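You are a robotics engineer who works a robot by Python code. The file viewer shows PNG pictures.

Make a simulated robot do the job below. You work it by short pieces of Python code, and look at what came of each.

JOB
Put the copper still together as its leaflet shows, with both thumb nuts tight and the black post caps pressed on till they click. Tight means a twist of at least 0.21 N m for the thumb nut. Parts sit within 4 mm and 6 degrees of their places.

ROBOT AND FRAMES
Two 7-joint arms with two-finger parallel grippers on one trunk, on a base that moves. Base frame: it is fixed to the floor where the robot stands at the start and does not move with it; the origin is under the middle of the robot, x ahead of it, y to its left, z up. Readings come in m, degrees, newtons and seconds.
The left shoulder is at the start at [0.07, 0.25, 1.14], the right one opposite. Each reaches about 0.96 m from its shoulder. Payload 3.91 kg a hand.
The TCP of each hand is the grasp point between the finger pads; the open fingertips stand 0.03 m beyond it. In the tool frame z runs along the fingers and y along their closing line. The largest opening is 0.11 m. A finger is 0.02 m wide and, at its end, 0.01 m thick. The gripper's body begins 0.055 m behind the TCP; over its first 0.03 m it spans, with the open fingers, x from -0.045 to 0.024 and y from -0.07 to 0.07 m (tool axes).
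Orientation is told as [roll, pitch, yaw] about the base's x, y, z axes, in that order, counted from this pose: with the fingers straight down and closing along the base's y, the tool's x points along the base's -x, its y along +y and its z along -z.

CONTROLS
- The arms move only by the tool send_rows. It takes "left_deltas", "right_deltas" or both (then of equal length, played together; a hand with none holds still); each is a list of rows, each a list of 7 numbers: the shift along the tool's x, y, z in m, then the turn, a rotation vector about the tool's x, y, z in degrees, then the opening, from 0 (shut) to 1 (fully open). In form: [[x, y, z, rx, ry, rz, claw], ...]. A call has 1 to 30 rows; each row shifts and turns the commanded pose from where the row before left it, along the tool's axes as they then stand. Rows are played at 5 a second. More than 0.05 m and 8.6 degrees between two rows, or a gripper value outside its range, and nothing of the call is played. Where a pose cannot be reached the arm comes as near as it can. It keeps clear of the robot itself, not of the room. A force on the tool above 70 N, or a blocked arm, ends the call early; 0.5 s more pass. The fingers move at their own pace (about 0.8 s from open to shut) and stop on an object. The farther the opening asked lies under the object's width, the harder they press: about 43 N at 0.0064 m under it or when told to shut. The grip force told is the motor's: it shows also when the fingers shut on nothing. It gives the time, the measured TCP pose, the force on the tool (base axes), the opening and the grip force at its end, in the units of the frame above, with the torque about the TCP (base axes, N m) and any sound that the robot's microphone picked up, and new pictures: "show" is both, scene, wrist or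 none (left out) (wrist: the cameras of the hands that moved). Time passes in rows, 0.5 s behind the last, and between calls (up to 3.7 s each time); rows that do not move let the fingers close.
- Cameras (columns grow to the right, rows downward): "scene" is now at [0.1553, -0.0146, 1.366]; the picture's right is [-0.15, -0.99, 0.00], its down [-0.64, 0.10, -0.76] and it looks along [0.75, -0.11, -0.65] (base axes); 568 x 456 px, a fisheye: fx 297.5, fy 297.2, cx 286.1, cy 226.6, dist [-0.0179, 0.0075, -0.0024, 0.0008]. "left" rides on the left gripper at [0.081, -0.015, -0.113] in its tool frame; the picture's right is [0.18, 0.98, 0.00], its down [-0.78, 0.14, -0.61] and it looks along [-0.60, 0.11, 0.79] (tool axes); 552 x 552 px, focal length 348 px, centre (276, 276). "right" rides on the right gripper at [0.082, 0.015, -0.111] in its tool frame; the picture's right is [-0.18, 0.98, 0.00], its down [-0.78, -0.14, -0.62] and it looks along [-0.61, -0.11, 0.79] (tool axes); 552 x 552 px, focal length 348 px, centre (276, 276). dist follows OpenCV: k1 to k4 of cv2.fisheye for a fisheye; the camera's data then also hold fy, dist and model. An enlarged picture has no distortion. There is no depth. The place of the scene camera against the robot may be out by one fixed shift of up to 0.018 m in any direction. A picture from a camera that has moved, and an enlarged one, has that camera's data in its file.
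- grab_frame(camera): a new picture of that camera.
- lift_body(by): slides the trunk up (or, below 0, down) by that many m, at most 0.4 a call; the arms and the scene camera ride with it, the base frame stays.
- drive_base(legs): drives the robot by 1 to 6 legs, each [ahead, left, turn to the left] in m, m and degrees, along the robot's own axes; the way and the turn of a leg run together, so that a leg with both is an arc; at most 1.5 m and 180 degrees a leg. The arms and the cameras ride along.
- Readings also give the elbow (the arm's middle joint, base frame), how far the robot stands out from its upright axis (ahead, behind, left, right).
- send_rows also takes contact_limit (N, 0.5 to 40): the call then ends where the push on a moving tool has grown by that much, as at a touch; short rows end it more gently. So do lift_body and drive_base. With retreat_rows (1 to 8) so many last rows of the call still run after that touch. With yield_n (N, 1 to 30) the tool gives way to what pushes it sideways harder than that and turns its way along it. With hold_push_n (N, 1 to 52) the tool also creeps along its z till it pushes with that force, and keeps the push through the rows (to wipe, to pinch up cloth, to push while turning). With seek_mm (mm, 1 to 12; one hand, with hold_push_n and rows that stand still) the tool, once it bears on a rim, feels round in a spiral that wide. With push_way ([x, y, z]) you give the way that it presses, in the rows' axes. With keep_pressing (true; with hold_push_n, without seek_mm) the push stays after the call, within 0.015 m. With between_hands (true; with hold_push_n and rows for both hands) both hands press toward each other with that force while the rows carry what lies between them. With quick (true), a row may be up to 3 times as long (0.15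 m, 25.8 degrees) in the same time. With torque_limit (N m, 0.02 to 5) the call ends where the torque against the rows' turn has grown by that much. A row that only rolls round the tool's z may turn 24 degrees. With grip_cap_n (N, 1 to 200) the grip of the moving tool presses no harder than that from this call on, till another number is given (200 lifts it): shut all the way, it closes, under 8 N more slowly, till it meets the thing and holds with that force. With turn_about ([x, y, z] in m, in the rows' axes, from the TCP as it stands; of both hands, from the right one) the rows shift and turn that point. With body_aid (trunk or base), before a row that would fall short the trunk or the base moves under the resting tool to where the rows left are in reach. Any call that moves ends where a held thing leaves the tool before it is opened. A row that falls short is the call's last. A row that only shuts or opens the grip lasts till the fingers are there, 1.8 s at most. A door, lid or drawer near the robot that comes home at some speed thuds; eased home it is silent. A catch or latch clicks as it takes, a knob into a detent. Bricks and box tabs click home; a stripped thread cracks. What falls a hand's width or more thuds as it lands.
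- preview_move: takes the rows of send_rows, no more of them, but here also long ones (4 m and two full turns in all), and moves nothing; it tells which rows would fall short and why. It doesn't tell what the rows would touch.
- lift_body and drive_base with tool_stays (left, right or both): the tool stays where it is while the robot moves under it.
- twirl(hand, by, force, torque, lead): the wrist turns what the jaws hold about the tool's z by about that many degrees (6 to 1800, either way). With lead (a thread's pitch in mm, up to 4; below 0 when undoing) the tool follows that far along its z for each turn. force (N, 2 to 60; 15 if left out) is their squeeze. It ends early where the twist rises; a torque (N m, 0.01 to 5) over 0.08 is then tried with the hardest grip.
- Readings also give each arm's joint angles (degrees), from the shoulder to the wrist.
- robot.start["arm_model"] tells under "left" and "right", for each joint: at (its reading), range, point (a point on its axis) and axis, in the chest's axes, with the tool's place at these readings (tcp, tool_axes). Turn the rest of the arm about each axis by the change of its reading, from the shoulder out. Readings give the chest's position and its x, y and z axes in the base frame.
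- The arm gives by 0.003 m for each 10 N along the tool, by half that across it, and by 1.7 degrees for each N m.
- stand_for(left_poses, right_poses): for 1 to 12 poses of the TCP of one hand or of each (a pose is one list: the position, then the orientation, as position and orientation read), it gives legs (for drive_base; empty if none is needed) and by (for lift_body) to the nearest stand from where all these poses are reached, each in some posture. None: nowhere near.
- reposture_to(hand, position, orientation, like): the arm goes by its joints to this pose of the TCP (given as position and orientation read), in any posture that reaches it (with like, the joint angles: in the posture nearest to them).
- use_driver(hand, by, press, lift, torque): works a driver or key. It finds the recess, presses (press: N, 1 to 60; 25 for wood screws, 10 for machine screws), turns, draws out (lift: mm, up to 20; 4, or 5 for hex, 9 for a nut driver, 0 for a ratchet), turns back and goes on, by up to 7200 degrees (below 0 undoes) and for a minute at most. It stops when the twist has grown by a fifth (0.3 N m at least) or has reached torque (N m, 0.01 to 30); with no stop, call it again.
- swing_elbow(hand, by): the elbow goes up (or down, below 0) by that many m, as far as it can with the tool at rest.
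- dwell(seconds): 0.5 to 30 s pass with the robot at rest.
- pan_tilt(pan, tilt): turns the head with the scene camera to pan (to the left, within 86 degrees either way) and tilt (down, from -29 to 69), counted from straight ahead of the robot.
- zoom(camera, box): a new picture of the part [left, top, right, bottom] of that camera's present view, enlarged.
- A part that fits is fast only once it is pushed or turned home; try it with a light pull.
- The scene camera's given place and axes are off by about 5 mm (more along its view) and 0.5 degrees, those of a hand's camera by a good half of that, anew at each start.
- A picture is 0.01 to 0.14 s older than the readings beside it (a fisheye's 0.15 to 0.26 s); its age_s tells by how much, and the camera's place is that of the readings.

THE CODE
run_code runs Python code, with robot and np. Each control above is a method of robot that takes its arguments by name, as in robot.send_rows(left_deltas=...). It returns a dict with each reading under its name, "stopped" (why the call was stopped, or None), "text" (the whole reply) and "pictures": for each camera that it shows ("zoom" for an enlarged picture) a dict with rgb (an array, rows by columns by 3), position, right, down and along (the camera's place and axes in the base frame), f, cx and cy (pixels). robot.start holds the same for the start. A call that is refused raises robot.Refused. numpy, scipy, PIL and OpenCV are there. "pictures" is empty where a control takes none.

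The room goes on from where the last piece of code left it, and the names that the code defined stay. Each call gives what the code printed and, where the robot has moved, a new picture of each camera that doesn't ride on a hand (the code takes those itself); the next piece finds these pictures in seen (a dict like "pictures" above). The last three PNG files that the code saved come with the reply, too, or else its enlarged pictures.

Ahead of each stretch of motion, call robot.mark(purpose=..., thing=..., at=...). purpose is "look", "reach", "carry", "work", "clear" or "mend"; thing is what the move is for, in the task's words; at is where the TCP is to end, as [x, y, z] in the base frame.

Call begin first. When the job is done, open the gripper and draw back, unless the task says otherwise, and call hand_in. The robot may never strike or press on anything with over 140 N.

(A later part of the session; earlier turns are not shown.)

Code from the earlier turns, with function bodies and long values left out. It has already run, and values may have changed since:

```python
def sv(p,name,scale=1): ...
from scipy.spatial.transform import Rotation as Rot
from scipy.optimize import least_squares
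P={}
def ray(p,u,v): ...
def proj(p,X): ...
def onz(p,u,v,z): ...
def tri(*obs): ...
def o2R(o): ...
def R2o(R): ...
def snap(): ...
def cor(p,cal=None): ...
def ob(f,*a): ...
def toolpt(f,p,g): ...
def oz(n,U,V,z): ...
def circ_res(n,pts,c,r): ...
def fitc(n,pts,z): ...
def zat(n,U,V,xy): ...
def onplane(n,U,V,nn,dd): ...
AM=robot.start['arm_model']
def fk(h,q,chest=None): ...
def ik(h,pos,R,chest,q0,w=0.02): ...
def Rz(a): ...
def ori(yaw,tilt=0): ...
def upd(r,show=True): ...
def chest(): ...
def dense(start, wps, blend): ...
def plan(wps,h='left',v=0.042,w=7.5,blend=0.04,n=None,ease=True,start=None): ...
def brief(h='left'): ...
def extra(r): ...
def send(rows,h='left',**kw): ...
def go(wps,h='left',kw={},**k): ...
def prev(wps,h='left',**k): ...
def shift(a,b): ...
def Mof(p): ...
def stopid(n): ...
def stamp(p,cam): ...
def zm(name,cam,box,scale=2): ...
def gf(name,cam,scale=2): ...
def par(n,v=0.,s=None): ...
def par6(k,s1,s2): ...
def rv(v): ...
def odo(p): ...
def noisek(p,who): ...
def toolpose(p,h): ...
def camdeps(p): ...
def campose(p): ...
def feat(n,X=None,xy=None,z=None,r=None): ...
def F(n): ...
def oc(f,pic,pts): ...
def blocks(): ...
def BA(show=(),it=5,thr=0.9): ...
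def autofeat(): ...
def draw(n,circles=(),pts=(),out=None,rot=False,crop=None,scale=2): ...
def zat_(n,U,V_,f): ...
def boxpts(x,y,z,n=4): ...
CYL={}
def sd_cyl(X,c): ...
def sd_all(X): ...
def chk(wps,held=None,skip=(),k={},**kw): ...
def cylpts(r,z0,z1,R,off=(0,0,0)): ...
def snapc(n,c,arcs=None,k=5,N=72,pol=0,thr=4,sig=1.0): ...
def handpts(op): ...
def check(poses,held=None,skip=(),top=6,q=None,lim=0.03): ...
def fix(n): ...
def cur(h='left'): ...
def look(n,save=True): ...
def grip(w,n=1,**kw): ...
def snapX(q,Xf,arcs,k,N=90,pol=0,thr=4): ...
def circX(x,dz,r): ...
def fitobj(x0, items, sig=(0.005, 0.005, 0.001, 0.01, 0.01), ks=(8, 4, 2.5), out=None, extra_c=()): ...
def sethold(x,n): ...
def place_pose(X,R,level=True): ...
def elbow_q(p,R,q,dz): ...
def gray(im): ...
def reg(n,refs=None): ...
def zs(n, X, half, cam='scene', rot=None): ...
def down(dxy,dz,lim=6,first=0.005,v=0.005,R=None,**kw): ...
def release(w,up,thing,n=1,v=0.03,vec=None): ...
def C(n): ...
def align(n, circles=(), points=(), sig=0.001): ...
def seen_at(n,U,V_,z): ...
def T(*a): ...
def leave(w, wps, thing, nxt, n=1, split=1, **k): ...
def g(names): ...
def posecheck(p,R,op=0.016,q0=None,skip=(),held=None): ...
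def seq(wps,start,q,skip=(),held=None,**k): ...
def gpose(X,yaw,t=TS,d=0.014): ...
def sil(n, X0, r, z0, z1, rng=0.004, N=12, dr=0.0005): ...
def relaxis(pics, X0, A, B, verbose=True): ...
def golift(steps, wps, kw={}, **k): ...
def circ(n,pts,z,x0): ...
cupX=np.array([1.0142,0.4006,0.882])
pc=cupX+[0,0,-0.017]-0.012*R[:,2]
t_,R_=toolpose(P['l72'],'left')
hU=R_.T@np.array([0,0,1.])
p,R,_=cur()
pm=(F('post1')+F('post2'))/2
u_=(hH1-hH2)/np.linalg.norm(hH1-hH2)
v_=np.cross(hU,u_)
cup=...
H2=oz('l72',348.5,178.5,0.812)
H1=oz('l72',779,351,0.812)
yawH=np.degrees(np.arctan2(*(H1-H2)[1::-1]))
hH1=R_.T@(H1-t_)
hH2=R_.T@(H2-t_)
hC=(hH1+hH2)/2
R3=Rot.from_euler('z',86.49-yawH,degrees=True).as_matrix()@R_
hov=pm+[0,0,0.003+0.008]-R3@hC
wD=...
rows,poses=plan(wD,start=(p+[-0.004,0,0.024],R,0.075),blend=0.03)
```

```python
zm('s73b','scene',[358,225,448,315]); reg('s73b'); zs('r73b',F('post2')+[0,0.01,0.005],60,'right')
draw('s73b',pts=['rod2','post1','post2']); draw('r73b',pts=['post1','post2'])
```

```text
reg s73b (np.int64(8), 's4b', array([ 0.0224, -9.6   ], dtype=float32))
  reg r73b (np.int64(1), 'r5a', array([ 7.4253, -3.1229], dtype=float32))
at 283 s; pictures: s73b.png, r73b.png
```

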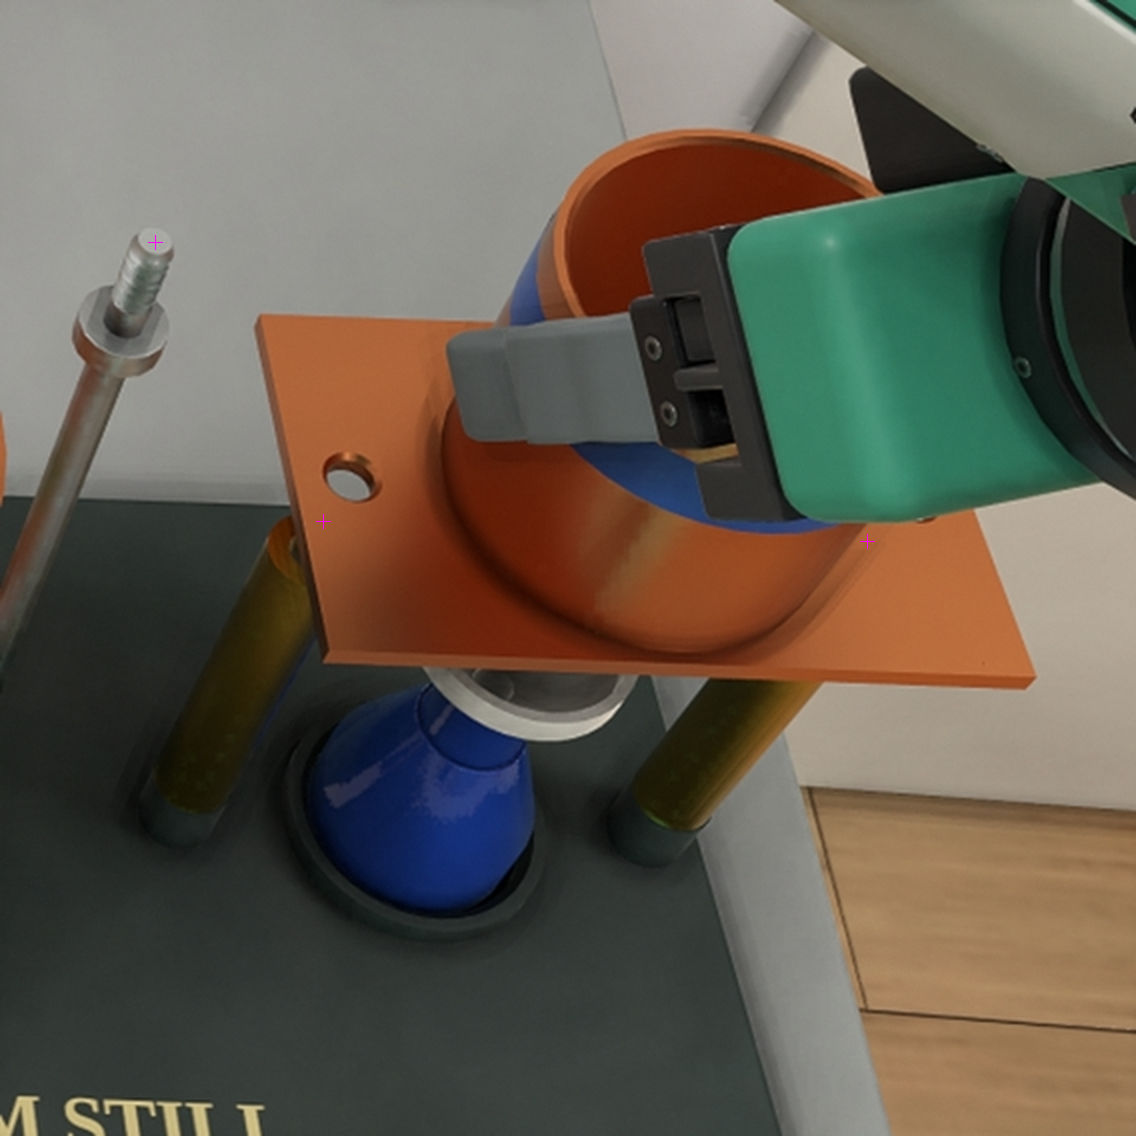

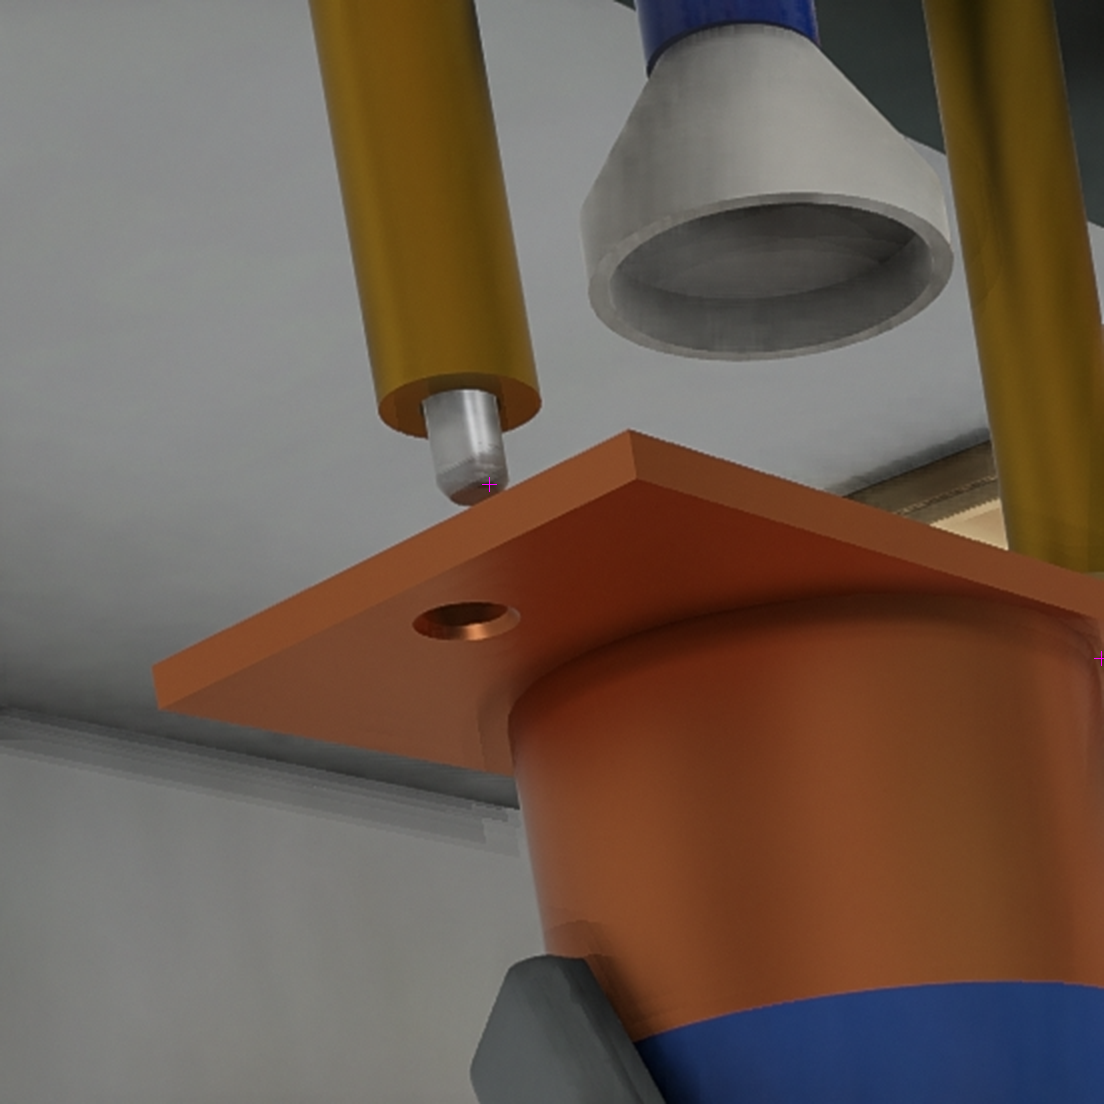

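```python
_zs0=zs
def zs(n,X,half,cam='scene',rot=None):
    _zs0(n,X,half,cam)
    if cam=='right' and ('reg' not in P[n] or np.abs(P[n]['reg'][1]).max()>1.5): P[n]['reg']=('r5a',np.zeros(2)); print('  reg reset')
P['r73b']['reg']=('r5a',np.zeros(2))
align('r73b',points=[('post2',474,491)]); align('r73',points=[('post2',366,498)]); align('s73b',points=[('rod2',155,241)])
def fitrigid(x0,model,obs,dims0=(),sigd=0.001,free=(),verbose=True):
    # x=(x,y,z,rx,ry,yaw)+dims ; model(dims)->{name:xyz}; obs=[(pic,name,U,V)]; pictures in free get a 3-dof shift (1 mm prior)
    Q={o[0]:C(o[0]) for o in obs}; P0={n:Q[n]['position'].copy() for n in Q}; nd=len(dims0)
    def pose(x): return x[:3],rv(np.array([x[3],x[4],0]))@rv(np.array([0,0,x[5]]))
    def res(x):
        t,R=pose(x); M=model(x[6:6+nd]); r=[]
        for i,n in enumerate(free): Q[n]['position']=P0[n]+x[6+nd+3*i:9+nd+3*i]
        for n,k,U_,V_ in obs:
            X=t+R@np.array(M[k],float); d=(X-Q[n]['position'])@Q[n]['along']; r+=list((proj(Q[n],X)-[U_/2,V_/2])*d/Q[n]['f']/0.0003)
        return np.r_[r,(x[6:6+nd]-dims0)/sigd,x[6+nd:]/0.0012,x[3:5]/0.03]
    s=least_squares(res,np.r_[x0,dims0,np.zeros(3*len(free))],loss='soft_l1',x_scale=0.001); x=s.x; t,R=pose(x)
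    if verbose:
        print('  pose',t.round(4),'tilt',np.degrees(x[3:5]).round(2),'yaw',np.degrees(x[5]).round(2),'dims',x[6:6+nd].round(4),'cam',(x[6+nd:]*1e3).round(1))
        print('  res mm',[(o[0],o[1],*(s.fun[2*i:2*i+2]*0.3).round(1).tolist()) for i,o in enumerate(obs)])
    return t,R,model(x[6:6+nd])
plate=lambda d:dict(H1=(0.056,0,0),H2=(-0.056,0,0),FL=(d[0],d[1],0),BL=(d[0],-d[1],0),FR=(-d[0],d[1],0),BR=(-d[0],-d[1],0),FRb=(-d[0],d[1],-d[2]),BRb=(-d[0],-d[1],-d[2]))
obs=[('s73b','BL',262,314),('s73b','FL',328,651),('s73b','FR',1035,677),('s73b','H1',353,477),
     ('r73b','FR',636,480),('r73b','BR',159,710),('r73b','H2',467,621),('r73b','FRb',630,429),('r73b','BRb',153,666),('r73','FL',847,612),
     ('l73','H2',348,177),('l73','H1',779,349),('l73','BR',279,275),('l73','FL',945,270)]
tp,Rpl,M=fitrigid(np.r_[pm+[0,0,0.012],0,0,np.radians(86.5)],plate,obs,(0.069,0.0395,0.004),free=('l73',))
for k,f in(('H1','post1'),('H2','post2')): print(k,((tp+Rpl@np.array(M[k])-F(f))*1e3).round(2))
```

```text
align r73b [-0.  0. -0.] rms 0.01
  align r73 [ 0.2 -0.1  0.1] rms 0.07
  align s73b [-0.2 -0.  -0.1] rms 0.05
  pose [ 0.632  -0.4194  0.9633] tilt [-0.15 -0.02] yaw 86.34 dims [0.068  0.0399 0.005 ] cam [-0.5 -1.4  1.6]
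  res mm [('s73b', 'BL', -0.1, 0.2), ('s73b', 'FL', 0.6, -0.3), ('s73b', 'FR', -0.6, -0.3), ('s73b', 'H1', 0.1, 0.0), ('r73b', 'FR', 0.2, -0.1), ('r73b', 'BR', 0.0, 0.0), ('r73b', 'H2', 0.0, 0.1), ('r73b', 'FRb', -0.0, -0.0), ('r73b', 'BRb', -0.2, 0.1), ('r73', 'FL', 0.3, -0.7), ('l73', 'H2', 0.2, -0.0), ('l73', 'H1', -0.2, -0.0), ('l73', 'BR', -0.3, -0.1), ('l73', 'FL', 0.2, 0.3)]
H1 [ 2.04 -2.91 13.95]
H2 [ 1.76 -2.64 14.35]
at 283 s; pictures: none, as the robot has not moved
```

```python
p,R,_=cur()
go([(p+[-0.0019,0.0027,-0.006],R)],v=0.004,ease=False,kw=dict(contact_limit=5))
look('l74'); zm('s74','scene',[358,225,448,315]); reg('s74'); zs('r74',F('post2')+[0,0.01,0.005],60,'right')
```

```text
>> left joints allow a turn about the tool's z of: [130.0, -220.0]
t 283.7 stop None | left [0.6244, -0.417, 1.021] [0.0, -32.2, 11.2] F [0.1, -0.1, -3.9] T [-0.01, 0.02, 0.01] op 0.0741 gf 42.8 
   q [97.8, -6.4, -109.4, 93.1, -105.9, 92.5, -43.2] elb [0.6867, -0.1263, 1.3109] chest z 1.2648
   err mm [ 0.4 -0.3  1.2] deg [-0.1  -0.06  0.03] 2 rows
  est [ 0.626  -0.4168  1.0202] [  0.13 -32.2   11.09] reading-est mm [-1.6 -0.2  0.8]
  reg s74 (np.int64(7), 's4a', array([ 0.5463, -9.5636], dtype=float32))
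  reg r74 (np.int64(1), 'r5a', array([-40.0285,  36.8529], dtype=float32))
  reg reset
at 284 s; pictures: scene, l74.png, s74.png, r74.png
```

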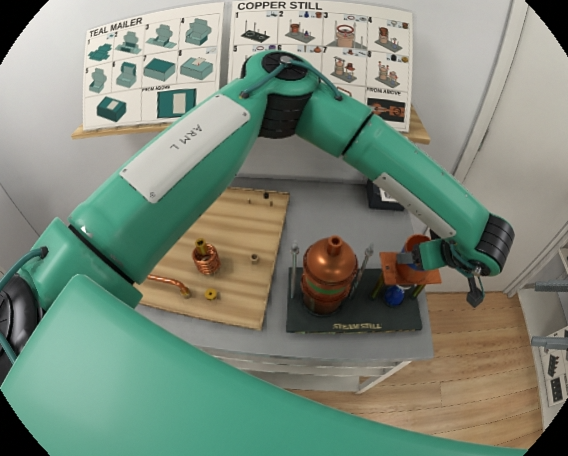

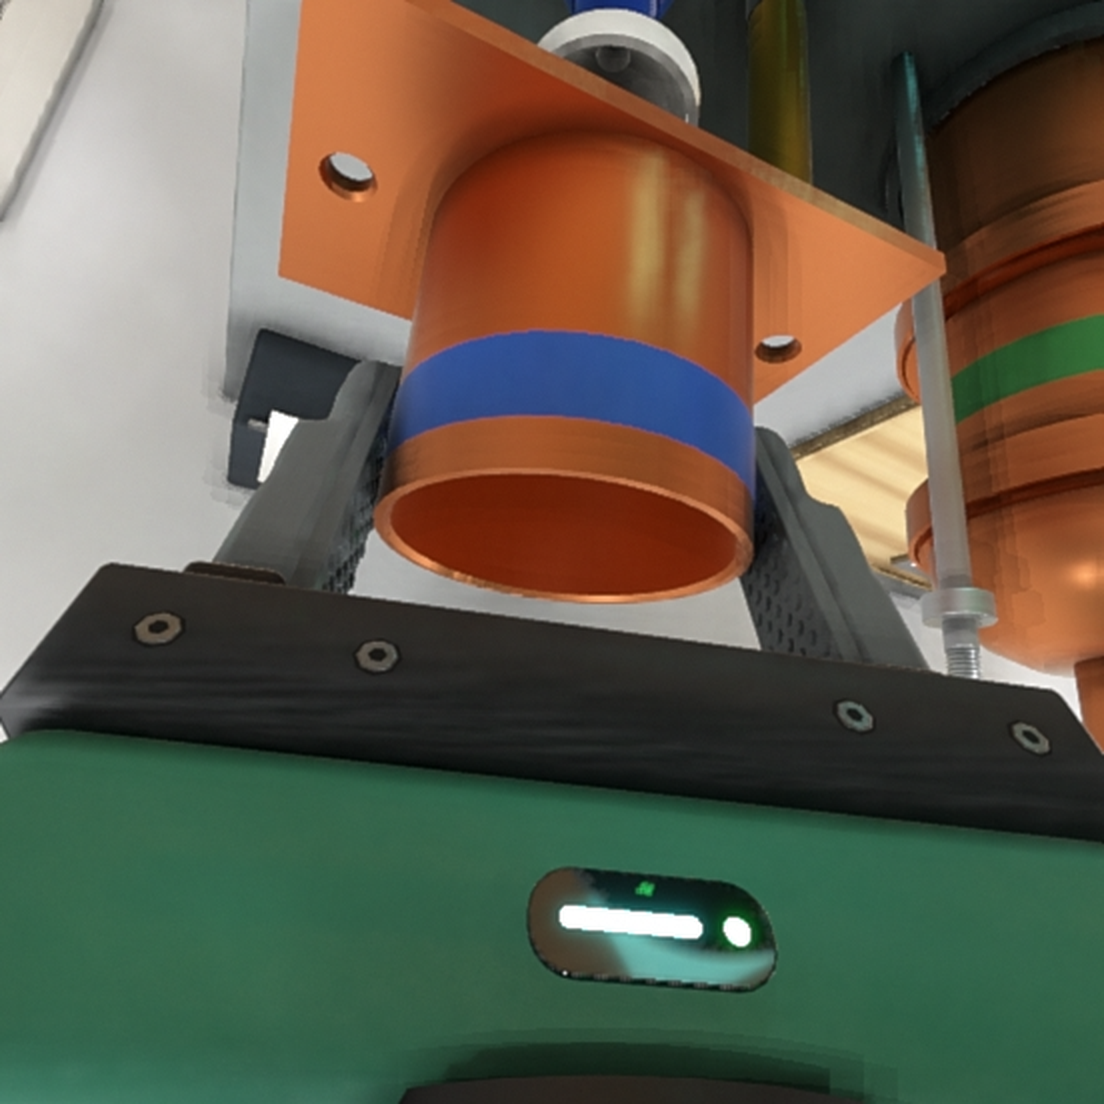

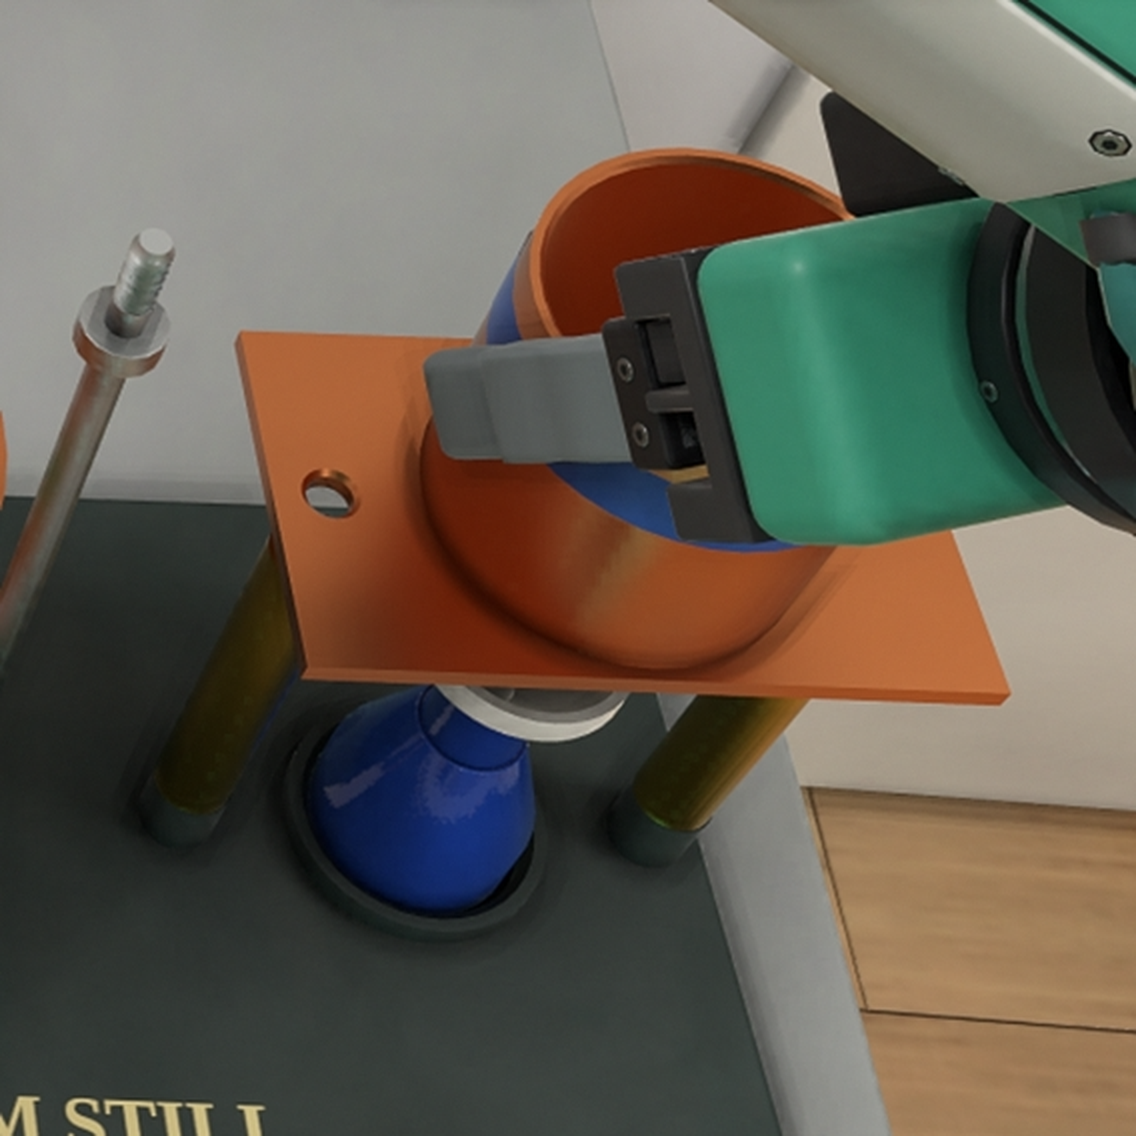

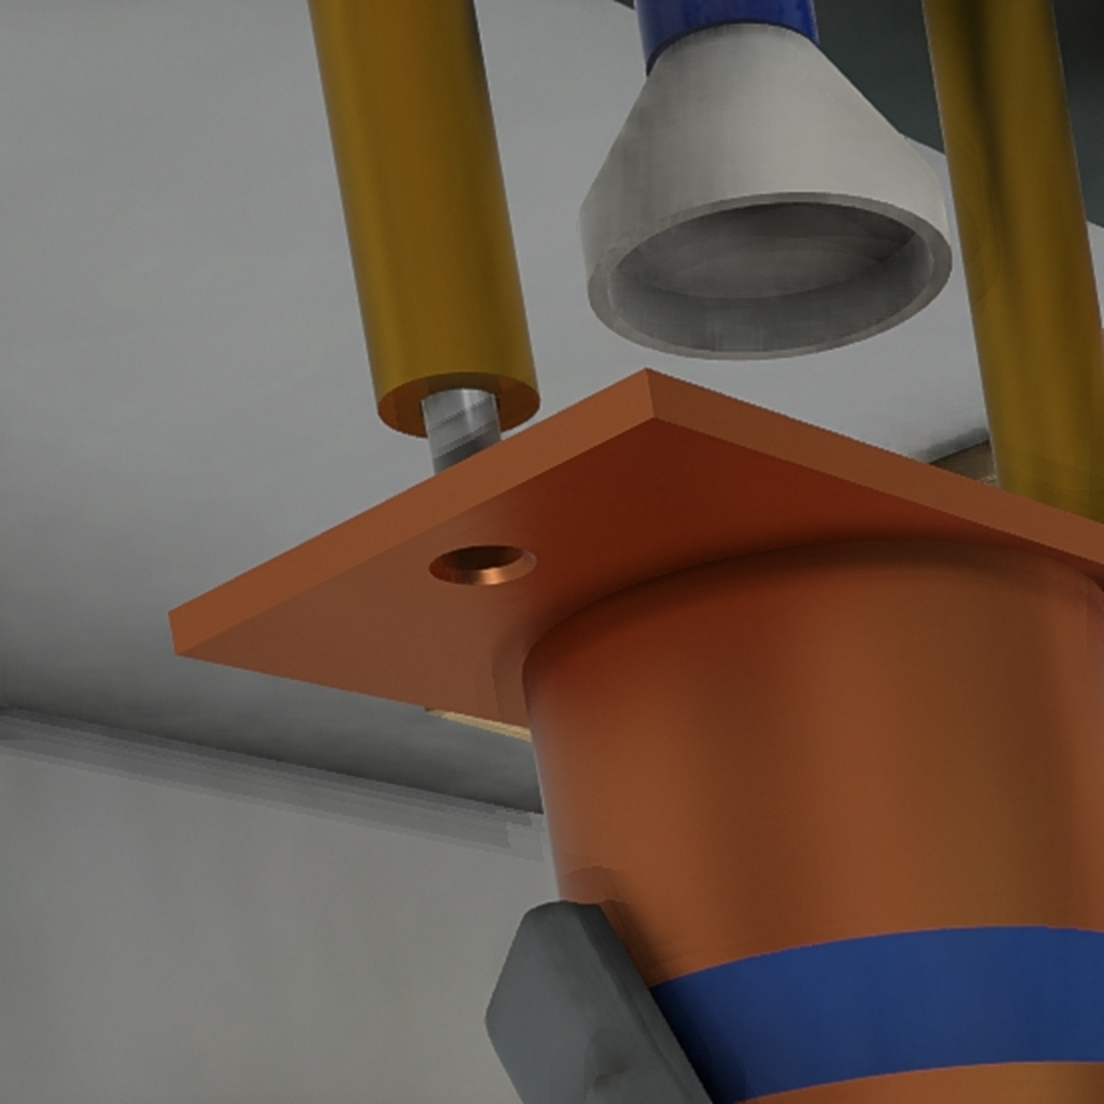

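```python
align('s74',points=[('rod2',155,241)])
obs=[('s74','BL',241,331),('s74','FL',307,667),('s74','FR',1010,693),('s74','H1',331,493),
     ('r74','FR',654,417),('r74','BR',176,654),('r74','H2',483,565),('r74','FRb',648,367),('r74','BRb',169,611),
     ('l74','H2',348,177),('l74','H1',779,349),('l74','BR',279,275),('l74','FL',945,270)]
tp,Rpl,M=fitrigid(np.r_[pm+[0,0,0.008],0,0,np.radians(86.5)],plate,obs,(0.068,0.0399,0.005),free=('l74',))
e=[tp+Rpl@np.array(M[k])-F(f) for k,f in(('H1','post1'),('H2','post2'))]; print(np.round(np.array(e)*1e3,2)); e=np.mean(e,0)
if np.linalg.norm(e[:2])<0.0013:
    p0=cur()[0]
    down(-e[:2]*0.8,0.018,lim=8,first=0.0015,v=0.003)
    look('l75'); print((cur()[0]-p0)*1e3); zm('s75','scene',[358,225,448,315]); reg('s75'); zs('r75',F('post2')+[0,0.03,0.0],90,'right')
```

```text
align s74 [-0.2 -0.2 -0.1] rms 0.07
  pose [ 0.6317 -0.4163  0.9568] tilt [-0.05 -0.04] yaw 86.32 dims [0.0678 0.04   0.0051] cam [-0.9 -0.8  0.6]
  res mm [('s74', 'BL', -0.0, 0.3), ('s74', 'FL', 0.2, -0.1), ('s74', 'FR', -1.9, 0.1), ('s74', 'H1', -0.1, 0.3), ('r74', 'FR', 0.1, 0.1), ('r74', 'BR', -0.1, 0.3), ('r74', 'H2', -0.1, 0.1), ('r74', 'FRb', -0.1, -0.0), ('r74', 'BRb', -0.2, 0.1), ('l74', 'H2', 0.1, -0.1), ('l74', 'H1', -0.2, 0.0), ('l74', 'BR', -0.1, -0.1), ('l74', 'FL', 0.2, 0.3)]
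[[1.8  0.22 7.55]
 [1.48 0.5  7.75]]
at 284 s; pictures: none, as the robot has not moved
```

```python
A_=T('s73b',1035,677,'r73b',636,480); B_=T('s74',1010,693,'r74',654,417); print((B_-A_)*1e3)
print(P['s74']['reg'],P['s73b']['reg'],P['s74']['dt'],P['s73b']['dt'])
print(C('s74')['position']-C('s73b')['position'],C('s74')['cx']-C('s73b')['cx'],C('s74')['cy']-C('s73b')['cy'],C('s74')['along'],C('s73b')['along'])
P['s74']['reg']=P['s73b']['reg']; P['s74']['dt']=P['s73b']['dt']
tp,Rpl,M=fitrigid(np.r_[pm+[0,0,0.008],0,0,np.radians(86.5)],plate,obs,(0.068,0.0399,0.005),free=('l74',))
e=[tp+Rpl@np.array(M[k])-F(f) for k,f in(('H1','post1'),('H2','post2'))]; print(np.round(np.array(e)*1e3,2)); e=np.mean(e,0)
draw('s74',pts=['rod2','post1','post2']+[tp+Rpl@np.array(M[k]) for k in M],circles=[np.r_[F('post1')[:2],0.834,0.009],np.r_[F('post2')[:2],0.834,0.009]])
```

```text
tri [ 0.5875 -0.4851  0.9637] [0.1 0.1]
  tri [ 0.5868 -0.4825  0.9575] [0.4 0.4]
[-0.7391  2.6233 -6.1414]
('s4a', array([ 0.5463, -9.5636], dtype=float32)) ('s4b', array([ 0.0224, -9.6   ], dtype=float32)) [-0.0002 -0.0002 -0.0001] [-0.0002 -0.     -0.0001]
[-0.     -0.0002  0.    ] 0.52389526 0.03642273 [ 0.6386 -0.0149 -0.7694] [ 0.6386 -0.0149 -0.7694]
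  pose [ 0.6317 -0.4163  0.9568] tilt [-0.05 -0.05] yaw 86.31 dims [0.0678 0.04   0.0051] cam [-0.9 -0.8  0.6]
  res mm [('s74', 'BL', -0.0, 0.3), ('s74', 'FL', 0.2, -0.1), ('s74', 'FR', -1.9, 0.1), ('s74', 'H1', -0.2, 0.3), ('r74', 'FR', 0.1, 0.1), ('r74', 'BR', -0.1, 0.3), ('r74', 'H2', -0.2, 0.1), ('r74', 'FRb', -0.1, -0.0), ('r74', 'BRb', -0.2, 0.1), ('l74', 'H2', 0.1, -0.2), ('l74', 'H1', -0.2, 0.0), ('l74', 'BR', -0.1, -0.1), ('l74', 'FL', 0.2, 0.3)]
[[1.79 0.19 7.56]
 [1.45 0.47 7.77]]
at 284 s; pictures: s74.png
```

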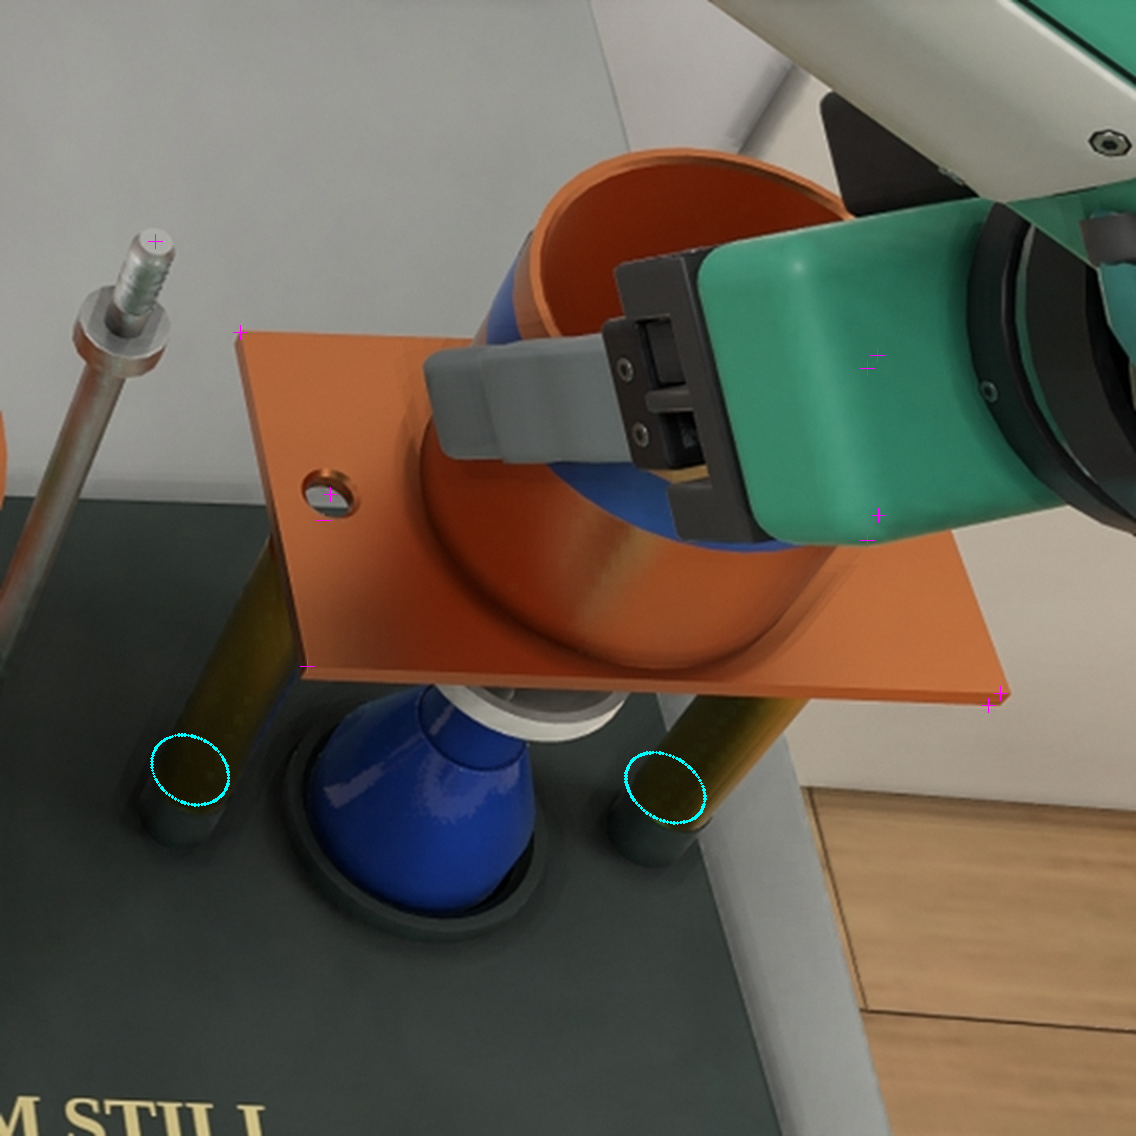

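```python
p0=cur()[0]
down((-0.0015,-0.0001),0.018,lim=8,first=0.001,v=0.003)
look('l75'); print((cur()[0]-p0)*1e3); zm('s75','scene',[358,225,448,315]); reg('s75'); zs('r75',F('post2')+[0,0.03,0.0],90,'right')
```

```text
>> left joints allow a turn about the tool's z of: [130.0, -230.0]
   >> stopped in row 7 (left hand): the force on the tool changed by as much as was asked; the commanded pose now lies on the row's line, as far along as the tool got
t 285.7 stop stopped in row 7 (left hand): the force on the tool changed by as much as was asked; the commanded pose now lies on the row's line, as far along as the tool got | left [0.6216, -0.4166, 1.0091] [0.1, -32.0, 11.3] F [0.4, -0.9, -3.9] T [-0.05, 0.01, 0.03] op 0.0741 gf 42.9 
   q [96.9, -6.9, -110.3, 92.8, -106.7, 91.9, -42.6] elb [0.6874, -0.1277, 1.3035] chest z 1.2647
   err mm [-2.9  0.3  6.9] deg [-0.07  0.19  0.19] 7 rows
  est [ 0.6227 -0.4173  1.0088] [  0.04 -32.11  11.2 ] reading-est mm [-1.1  0.7  0.3]
[ -3.3116  -0.5406 -11.4169]
  reg s75 (np.int64(8), 's4b', array([ 0.1689, -9.6007], dtype=float32))
  reg r75 (np.int64(4), 'r3b', array([2.907 , 2.5184], dtype=float32))
  reg reset
at 286 s; pictures: scene, l75.png, s75.png, r75.png
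```

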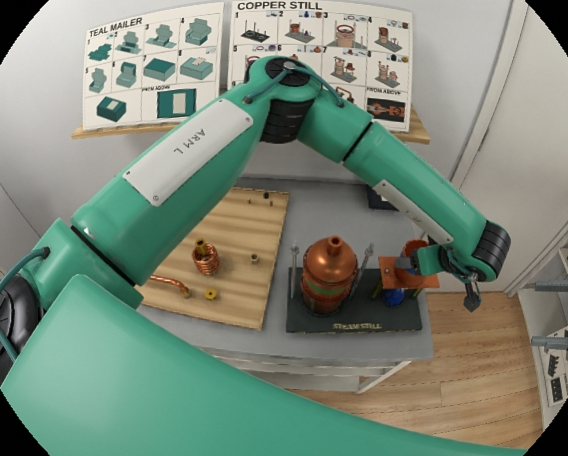

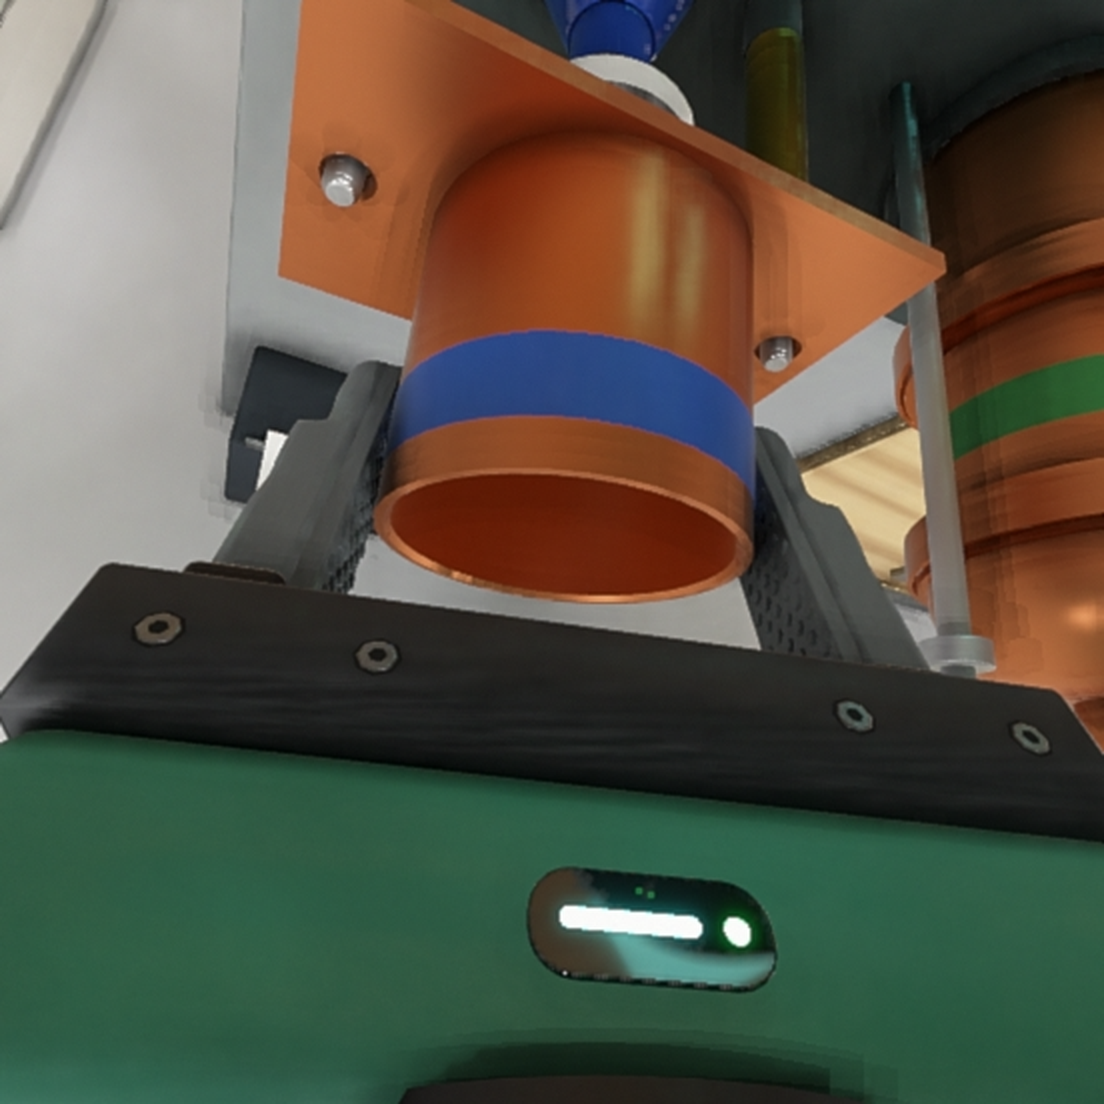

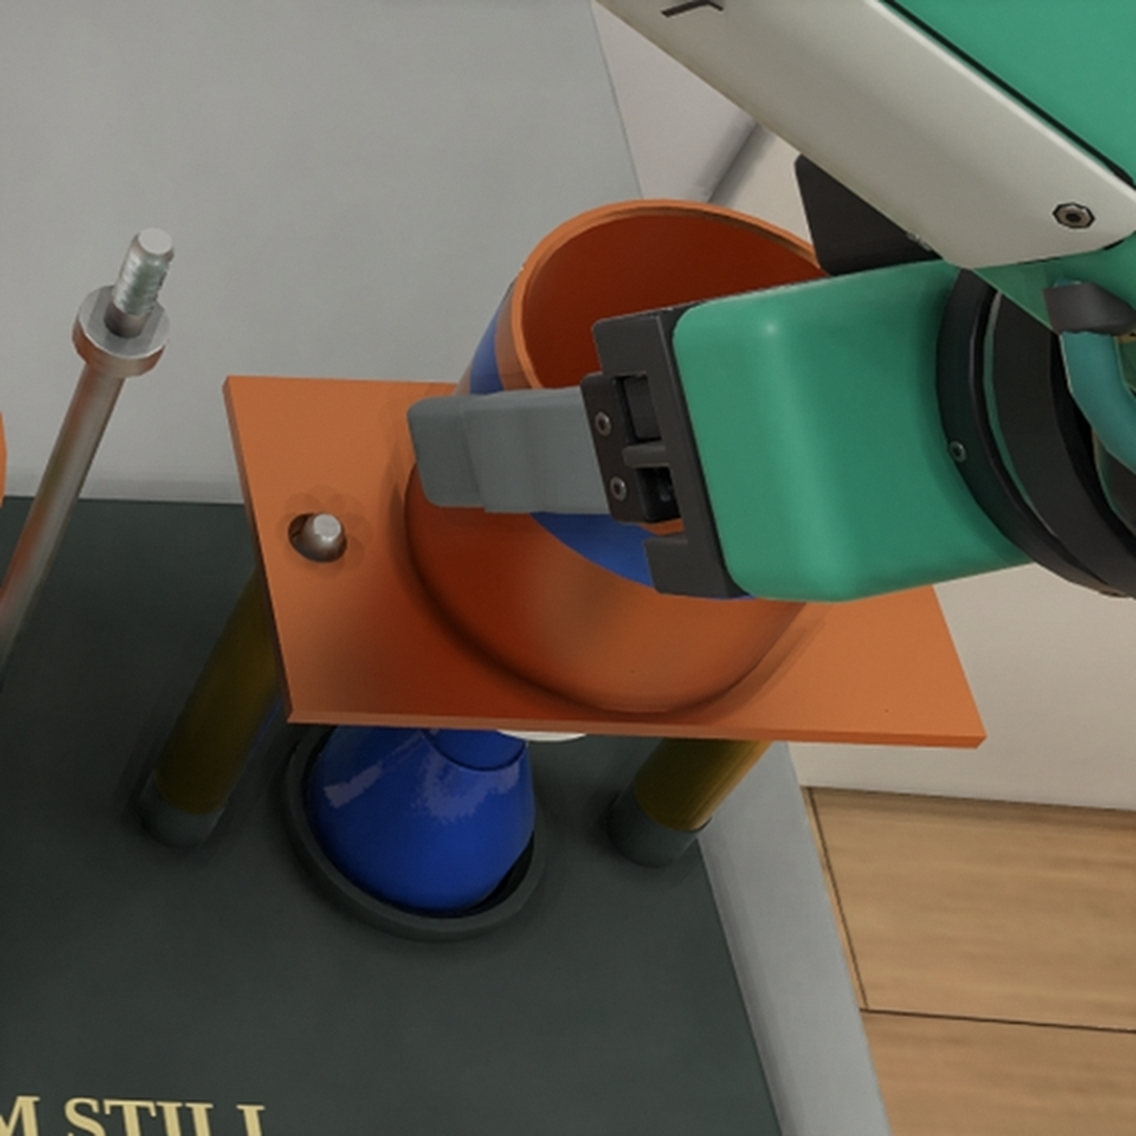

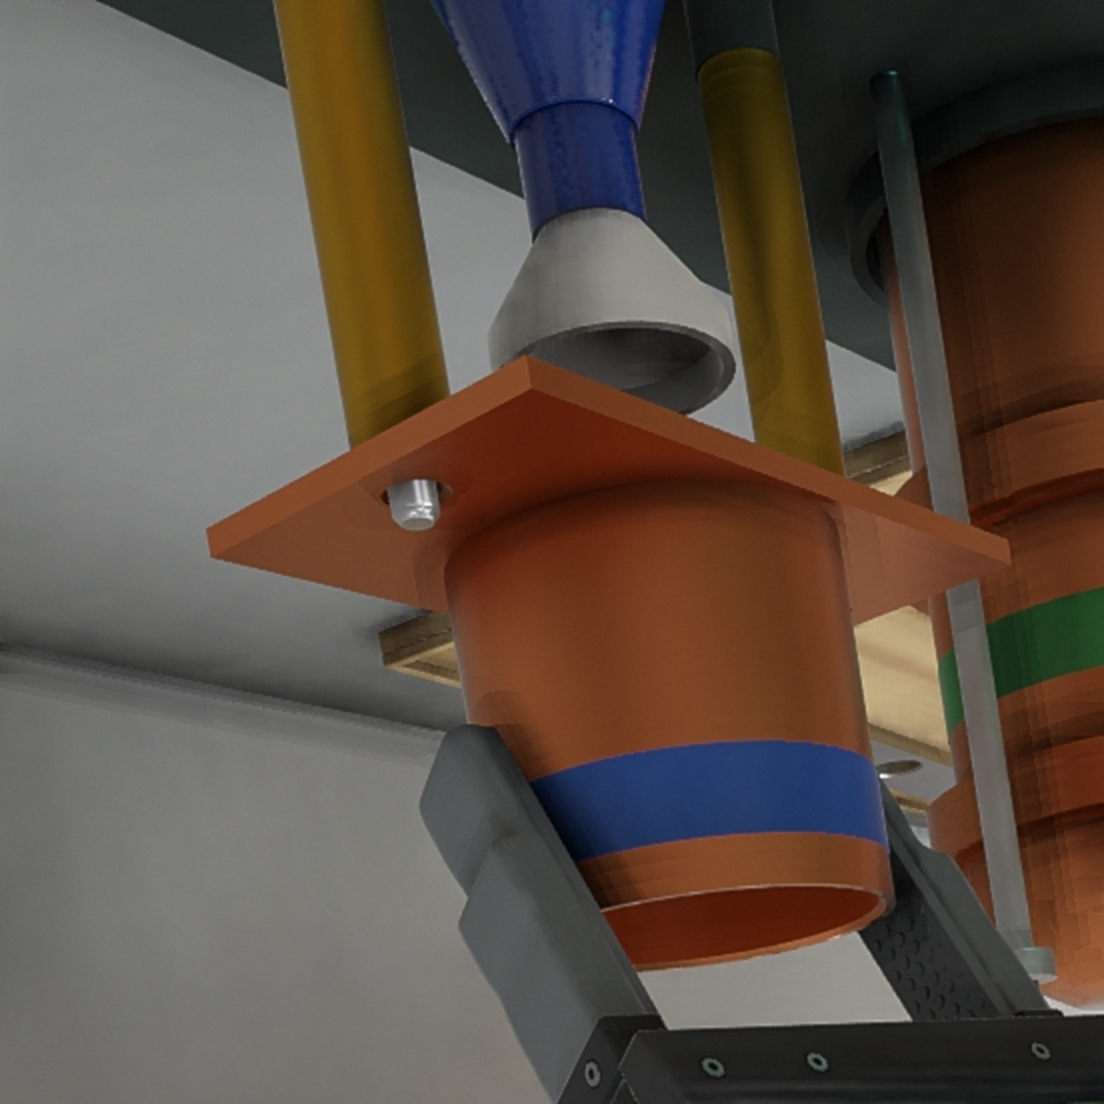

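```python
yL=F('yokeL'); yR=F('yokeR'); yC=F('yokeC'); print(yL,yR,yC,np.linalg.norm(yL-yR))
print('l58 hole',oz('l58',1029,221,0.816),'corners',oz('l58',1033,165,0.816),oz('l58',946,254,0.816))
print('l70 corners',oz('l70',52,80,0.816),oz('l70',75,184,0.816))
print('rim',oz('l70',100,224,0.815),oz('l70',400,328,0.815),oz('l58',950,287,0.815),oz('l58',300,208,0.815))
yawY=np.degrees(np.arctan2(*(yL-yR)[1::-1])); print(yawY)
CYL['cup']=[*pm[:2],0.0375,0.94,1.016]; CYL['plate']=[*pm[:2],0.079,0.939,0.945]
def scan(p,R,op,q0,skip=()):
    for q3 in(-110,-100,-90,-80,-70,-60,-50):
        rg=np.array(AM['left']['range']); ch=chest()
        def res(q):
            t,Rt_,_=fk('left',q,ch); return np.r_[(t-p)*1000,np.degrees(Rot.from_matrix(Rt_@R.T).as_rotvec())*3,(q[2]-q3)*1.0]
        s=least_squares(res,np.clip(q0,rg[:,0]+3,rg[:,1]-3),bounds=(rg[:,0]+2,rg[:,1]-2)); q0=s.x; check([(p,R,op)],q=s.x,skip=skip,top=3,lim=0.06)
py=np.r_[(yL+yR)[:2]/2,0.85]
scan(py,ori(80),0.06,np.array([80,70,-110,65,-90,65,-60.]),skip=('board',))
print('capL'); scan(np.array([1.039,0.283,0.85]),ori(20),0.03,np.array([80,70,-110,65,-90,65,-140.]),skip=('board',))
print('capR'); scan(np.array([1.0,-0.087,0.85]),ori(-30),0.03,np.array([80,50,-110,65,-90,65,-140.]),skip=('board',))
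```

```text
[1.0386 0.2323 0.8167] [1.0116 0.0917 0.8157] [1.0247 0.1618 0.816 ] 0.143115071406675
l58 hole [1.0119 0.0925 0.816 ] corners [0.9901 0.0827 0.816 ] [1.0277 0.0751 0.816 ]
l70 corners [1.0213 0.2515 0.816 ] [1.0597 0.2434 0.816 ]
rim [1.0777 0.2445 0.815 ] [1.0971 0.3479 0.815 ] [1.0466 0.084  0.815 ] [ 1.0114 -0.145   0.815 ]
79.10278747265116
  clear: [(('forearm', 'shelf'), -16, 0), (('body', 'wall'), 15, 0), (('finger', 'wall'), 30, 0)] ik err 0.0 q [  78.   53. -110.   53.  -77.   62.  -77.] elb [0.71 0.27 1.21]
  clear: [(('forearm', 'shelf'), -10, 0), (('body', 'wall'), 15, 0), (('finger', 'wall'), 30, 0)] ik err 0.0 q [  73.   54. -100.   53.  -83.   65.  -77.] elb [0.71 0.28 1.19]
  clear: [(('forearm', 'shelf'), -4, 0), (('body', 'wall'), 15, 0), (('finger', 'wall'), 30, 0)] ik err 0.0 q [ 68.  54. -90.  53. -89.  69. -77.] elb [0.7  0.28 1.18]
  clear: [(('forearm', 'shelf'), 1, 0), (('body', 'wall'), 15, 0), (('finger', 'wall'), 30, 0)] ik err 0.0 q [ 64.  54. -80.  53. -95.  72. -77.] elb [0.69 0.28 1.16]
  clear: [(('forearm', 'shelf'), 7, 0), (('body', 'wall'), 15, 0), (('finger', 'wall'), 30, 0)] ik err 0.0 q [  59.   53.  -70.   53. -101.   75.  -77.] elb [0.69 0.28 1.14]
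  clear: [(('forearm', 'shelf'), 13, 0), (('body', 'wall'), 15, 0), (('finger', 'wall'), 30, 0)] ik err 0.0 q [  54.   52.  -60.   53. -107.   78.  -78.] elb [0.68 0.28 1.12]
  clear: [(('body', 'wall'), 15, 0), (('forearm', 'shelf'), 19, 0), (('finger', 'wall'), 30, 0)] ik err 0.0 q [  50.   50.  -50.   53. -114.   81.  -79.] elb [0.68 0.27 1.1 ]
capL
  clear: [(('forearm', 'shelf'), -12, 0), (('body', 'wall'), 26, 0), (('wrist', 'wall'), 32, 0)] ik err 0.0 q [  75.   55. -110.   38.  -68.   64. -157.] elb [0.7  0.28 1.2 ]
  clear: [(('forearm', 'shelf'), -8, 0), (('body', 'wall'), 26, 0), (('wrist', 'wall'), 32, 0)] ik err 0.0 q [  71.   56. -100.   38.  -75.   66. -156.] elb [0.7  0.29 1.19]
  clear: [(('forearm', 'shelf'), -4, 0), (('body', 'wall'), 26, 0), (('wrist', 'wall'), 32, 0)] ik err 0.0 q [  67.   56.  -90.   38.  -82.   68. -155.] elb [0.69 0.29 1.17]
  clear: [(('forearm', 'shelf'), 0, 0), (('body', 'wall'), 26, 0), (('wrist', 'wall'), 32, 0)] ik err 0.0 q [  63.   56.  -80.   38.  -89.   71. -155.] elb [0.69 0.29 1.16]
  clear: [(('forearm', 'shelf'), 4, 0), (('body', 'wall'), 26, 0), (('wrist', 'wall'), 32, 0)] ik err 0.0 q [  59.   55.  -70.   38.  -96.   73. -155.] elb [0.68 0.29 1.15]
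  clear: [(('forearm', 'shelf'), 9, 0), (('body', 'wall'), 26, 0), (('wrist', 'wall'), 32, 0)] ik err 0.0 q [  56.   54.  -60.   38. -103.   76. -156.] elb [0.68 0.29 1.14]
  clear: [(('forearm', 'shelf'), 13, 0), (('body', 'wall'), 26, 0), (('wrist', 'wall'), 32, 0)] ik err 0.0 q [  52.   53.  -50.   38. -110.   78. -156.] elb [0.68 0.29 1.12]
capR
  clear: [(('forearm', 'shelf'), -21, 0), (('finger', 'peg2'), 10, 0), (('body', 'wall'), 31, 0)] ik err 0.0 q [  80.   33. -110.   54.  -82.   64. -165.] elb [0.75 0.14 1.2 ]
  clear: [(('forearm', 'shelf'), -13, 0), (('finger', 'peg2'), 10, 0), (('body', 'wall'), 31, 0)] ik err 0.0 q [  75.   34. -100.   54.  -89.   68. -164.] elb [0.75 0.14 1.18]
  clear: [(('forearm', 'shelf'), -5, 0), (('finger', 'peg2'), 10, 0), (('body', 'wall'), 31, 0)] ik err 0.0 q [  71.   35.  -90.   54.  -96.   72. -165.] elb [0.74 0.15 1.16]
  clear: [(('forearm', 'shelf'), 4, 0), (('finger', 'peg2'), 10, 0), (('body', 'wall'), 31, 0)] ik err 0.0 q [  67.   34.  -80.   54. -104.   76. -165.] elb [0.73 0.15 1.13]
  clear: [(('finger', 'peg2'), 10, 0), (('forearm', 'shelf'), 13, 0), (('body', 'wall'), 31, 0)] ik err 0.0 q [  62.   33.  -70.   54. -111.   80. -166.] elb [0.72 0.15 1.11]
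  clear: [(('finger', 'peg2'), 10, 0), (('forearm', 'shelf'), 20, 0), (('body', 'wall'), 31, 0)] ik err 0.0 q [  58.   32.  -60.   54. -118.   84. -168.] elb [0.71 0.14 1.09]
  clear: [(('finger', 'peg2'), 10, 0), (('forearm', 'shelf'), 27, 0), (('body', 'wall'), 31, 0)] ik err 0.0 q [  55.   30.  -52.   54. -124.   87. -170.] elb [0.71 0.14 1.07]
at 286 s; pictures: none, as the robot has not moved
```

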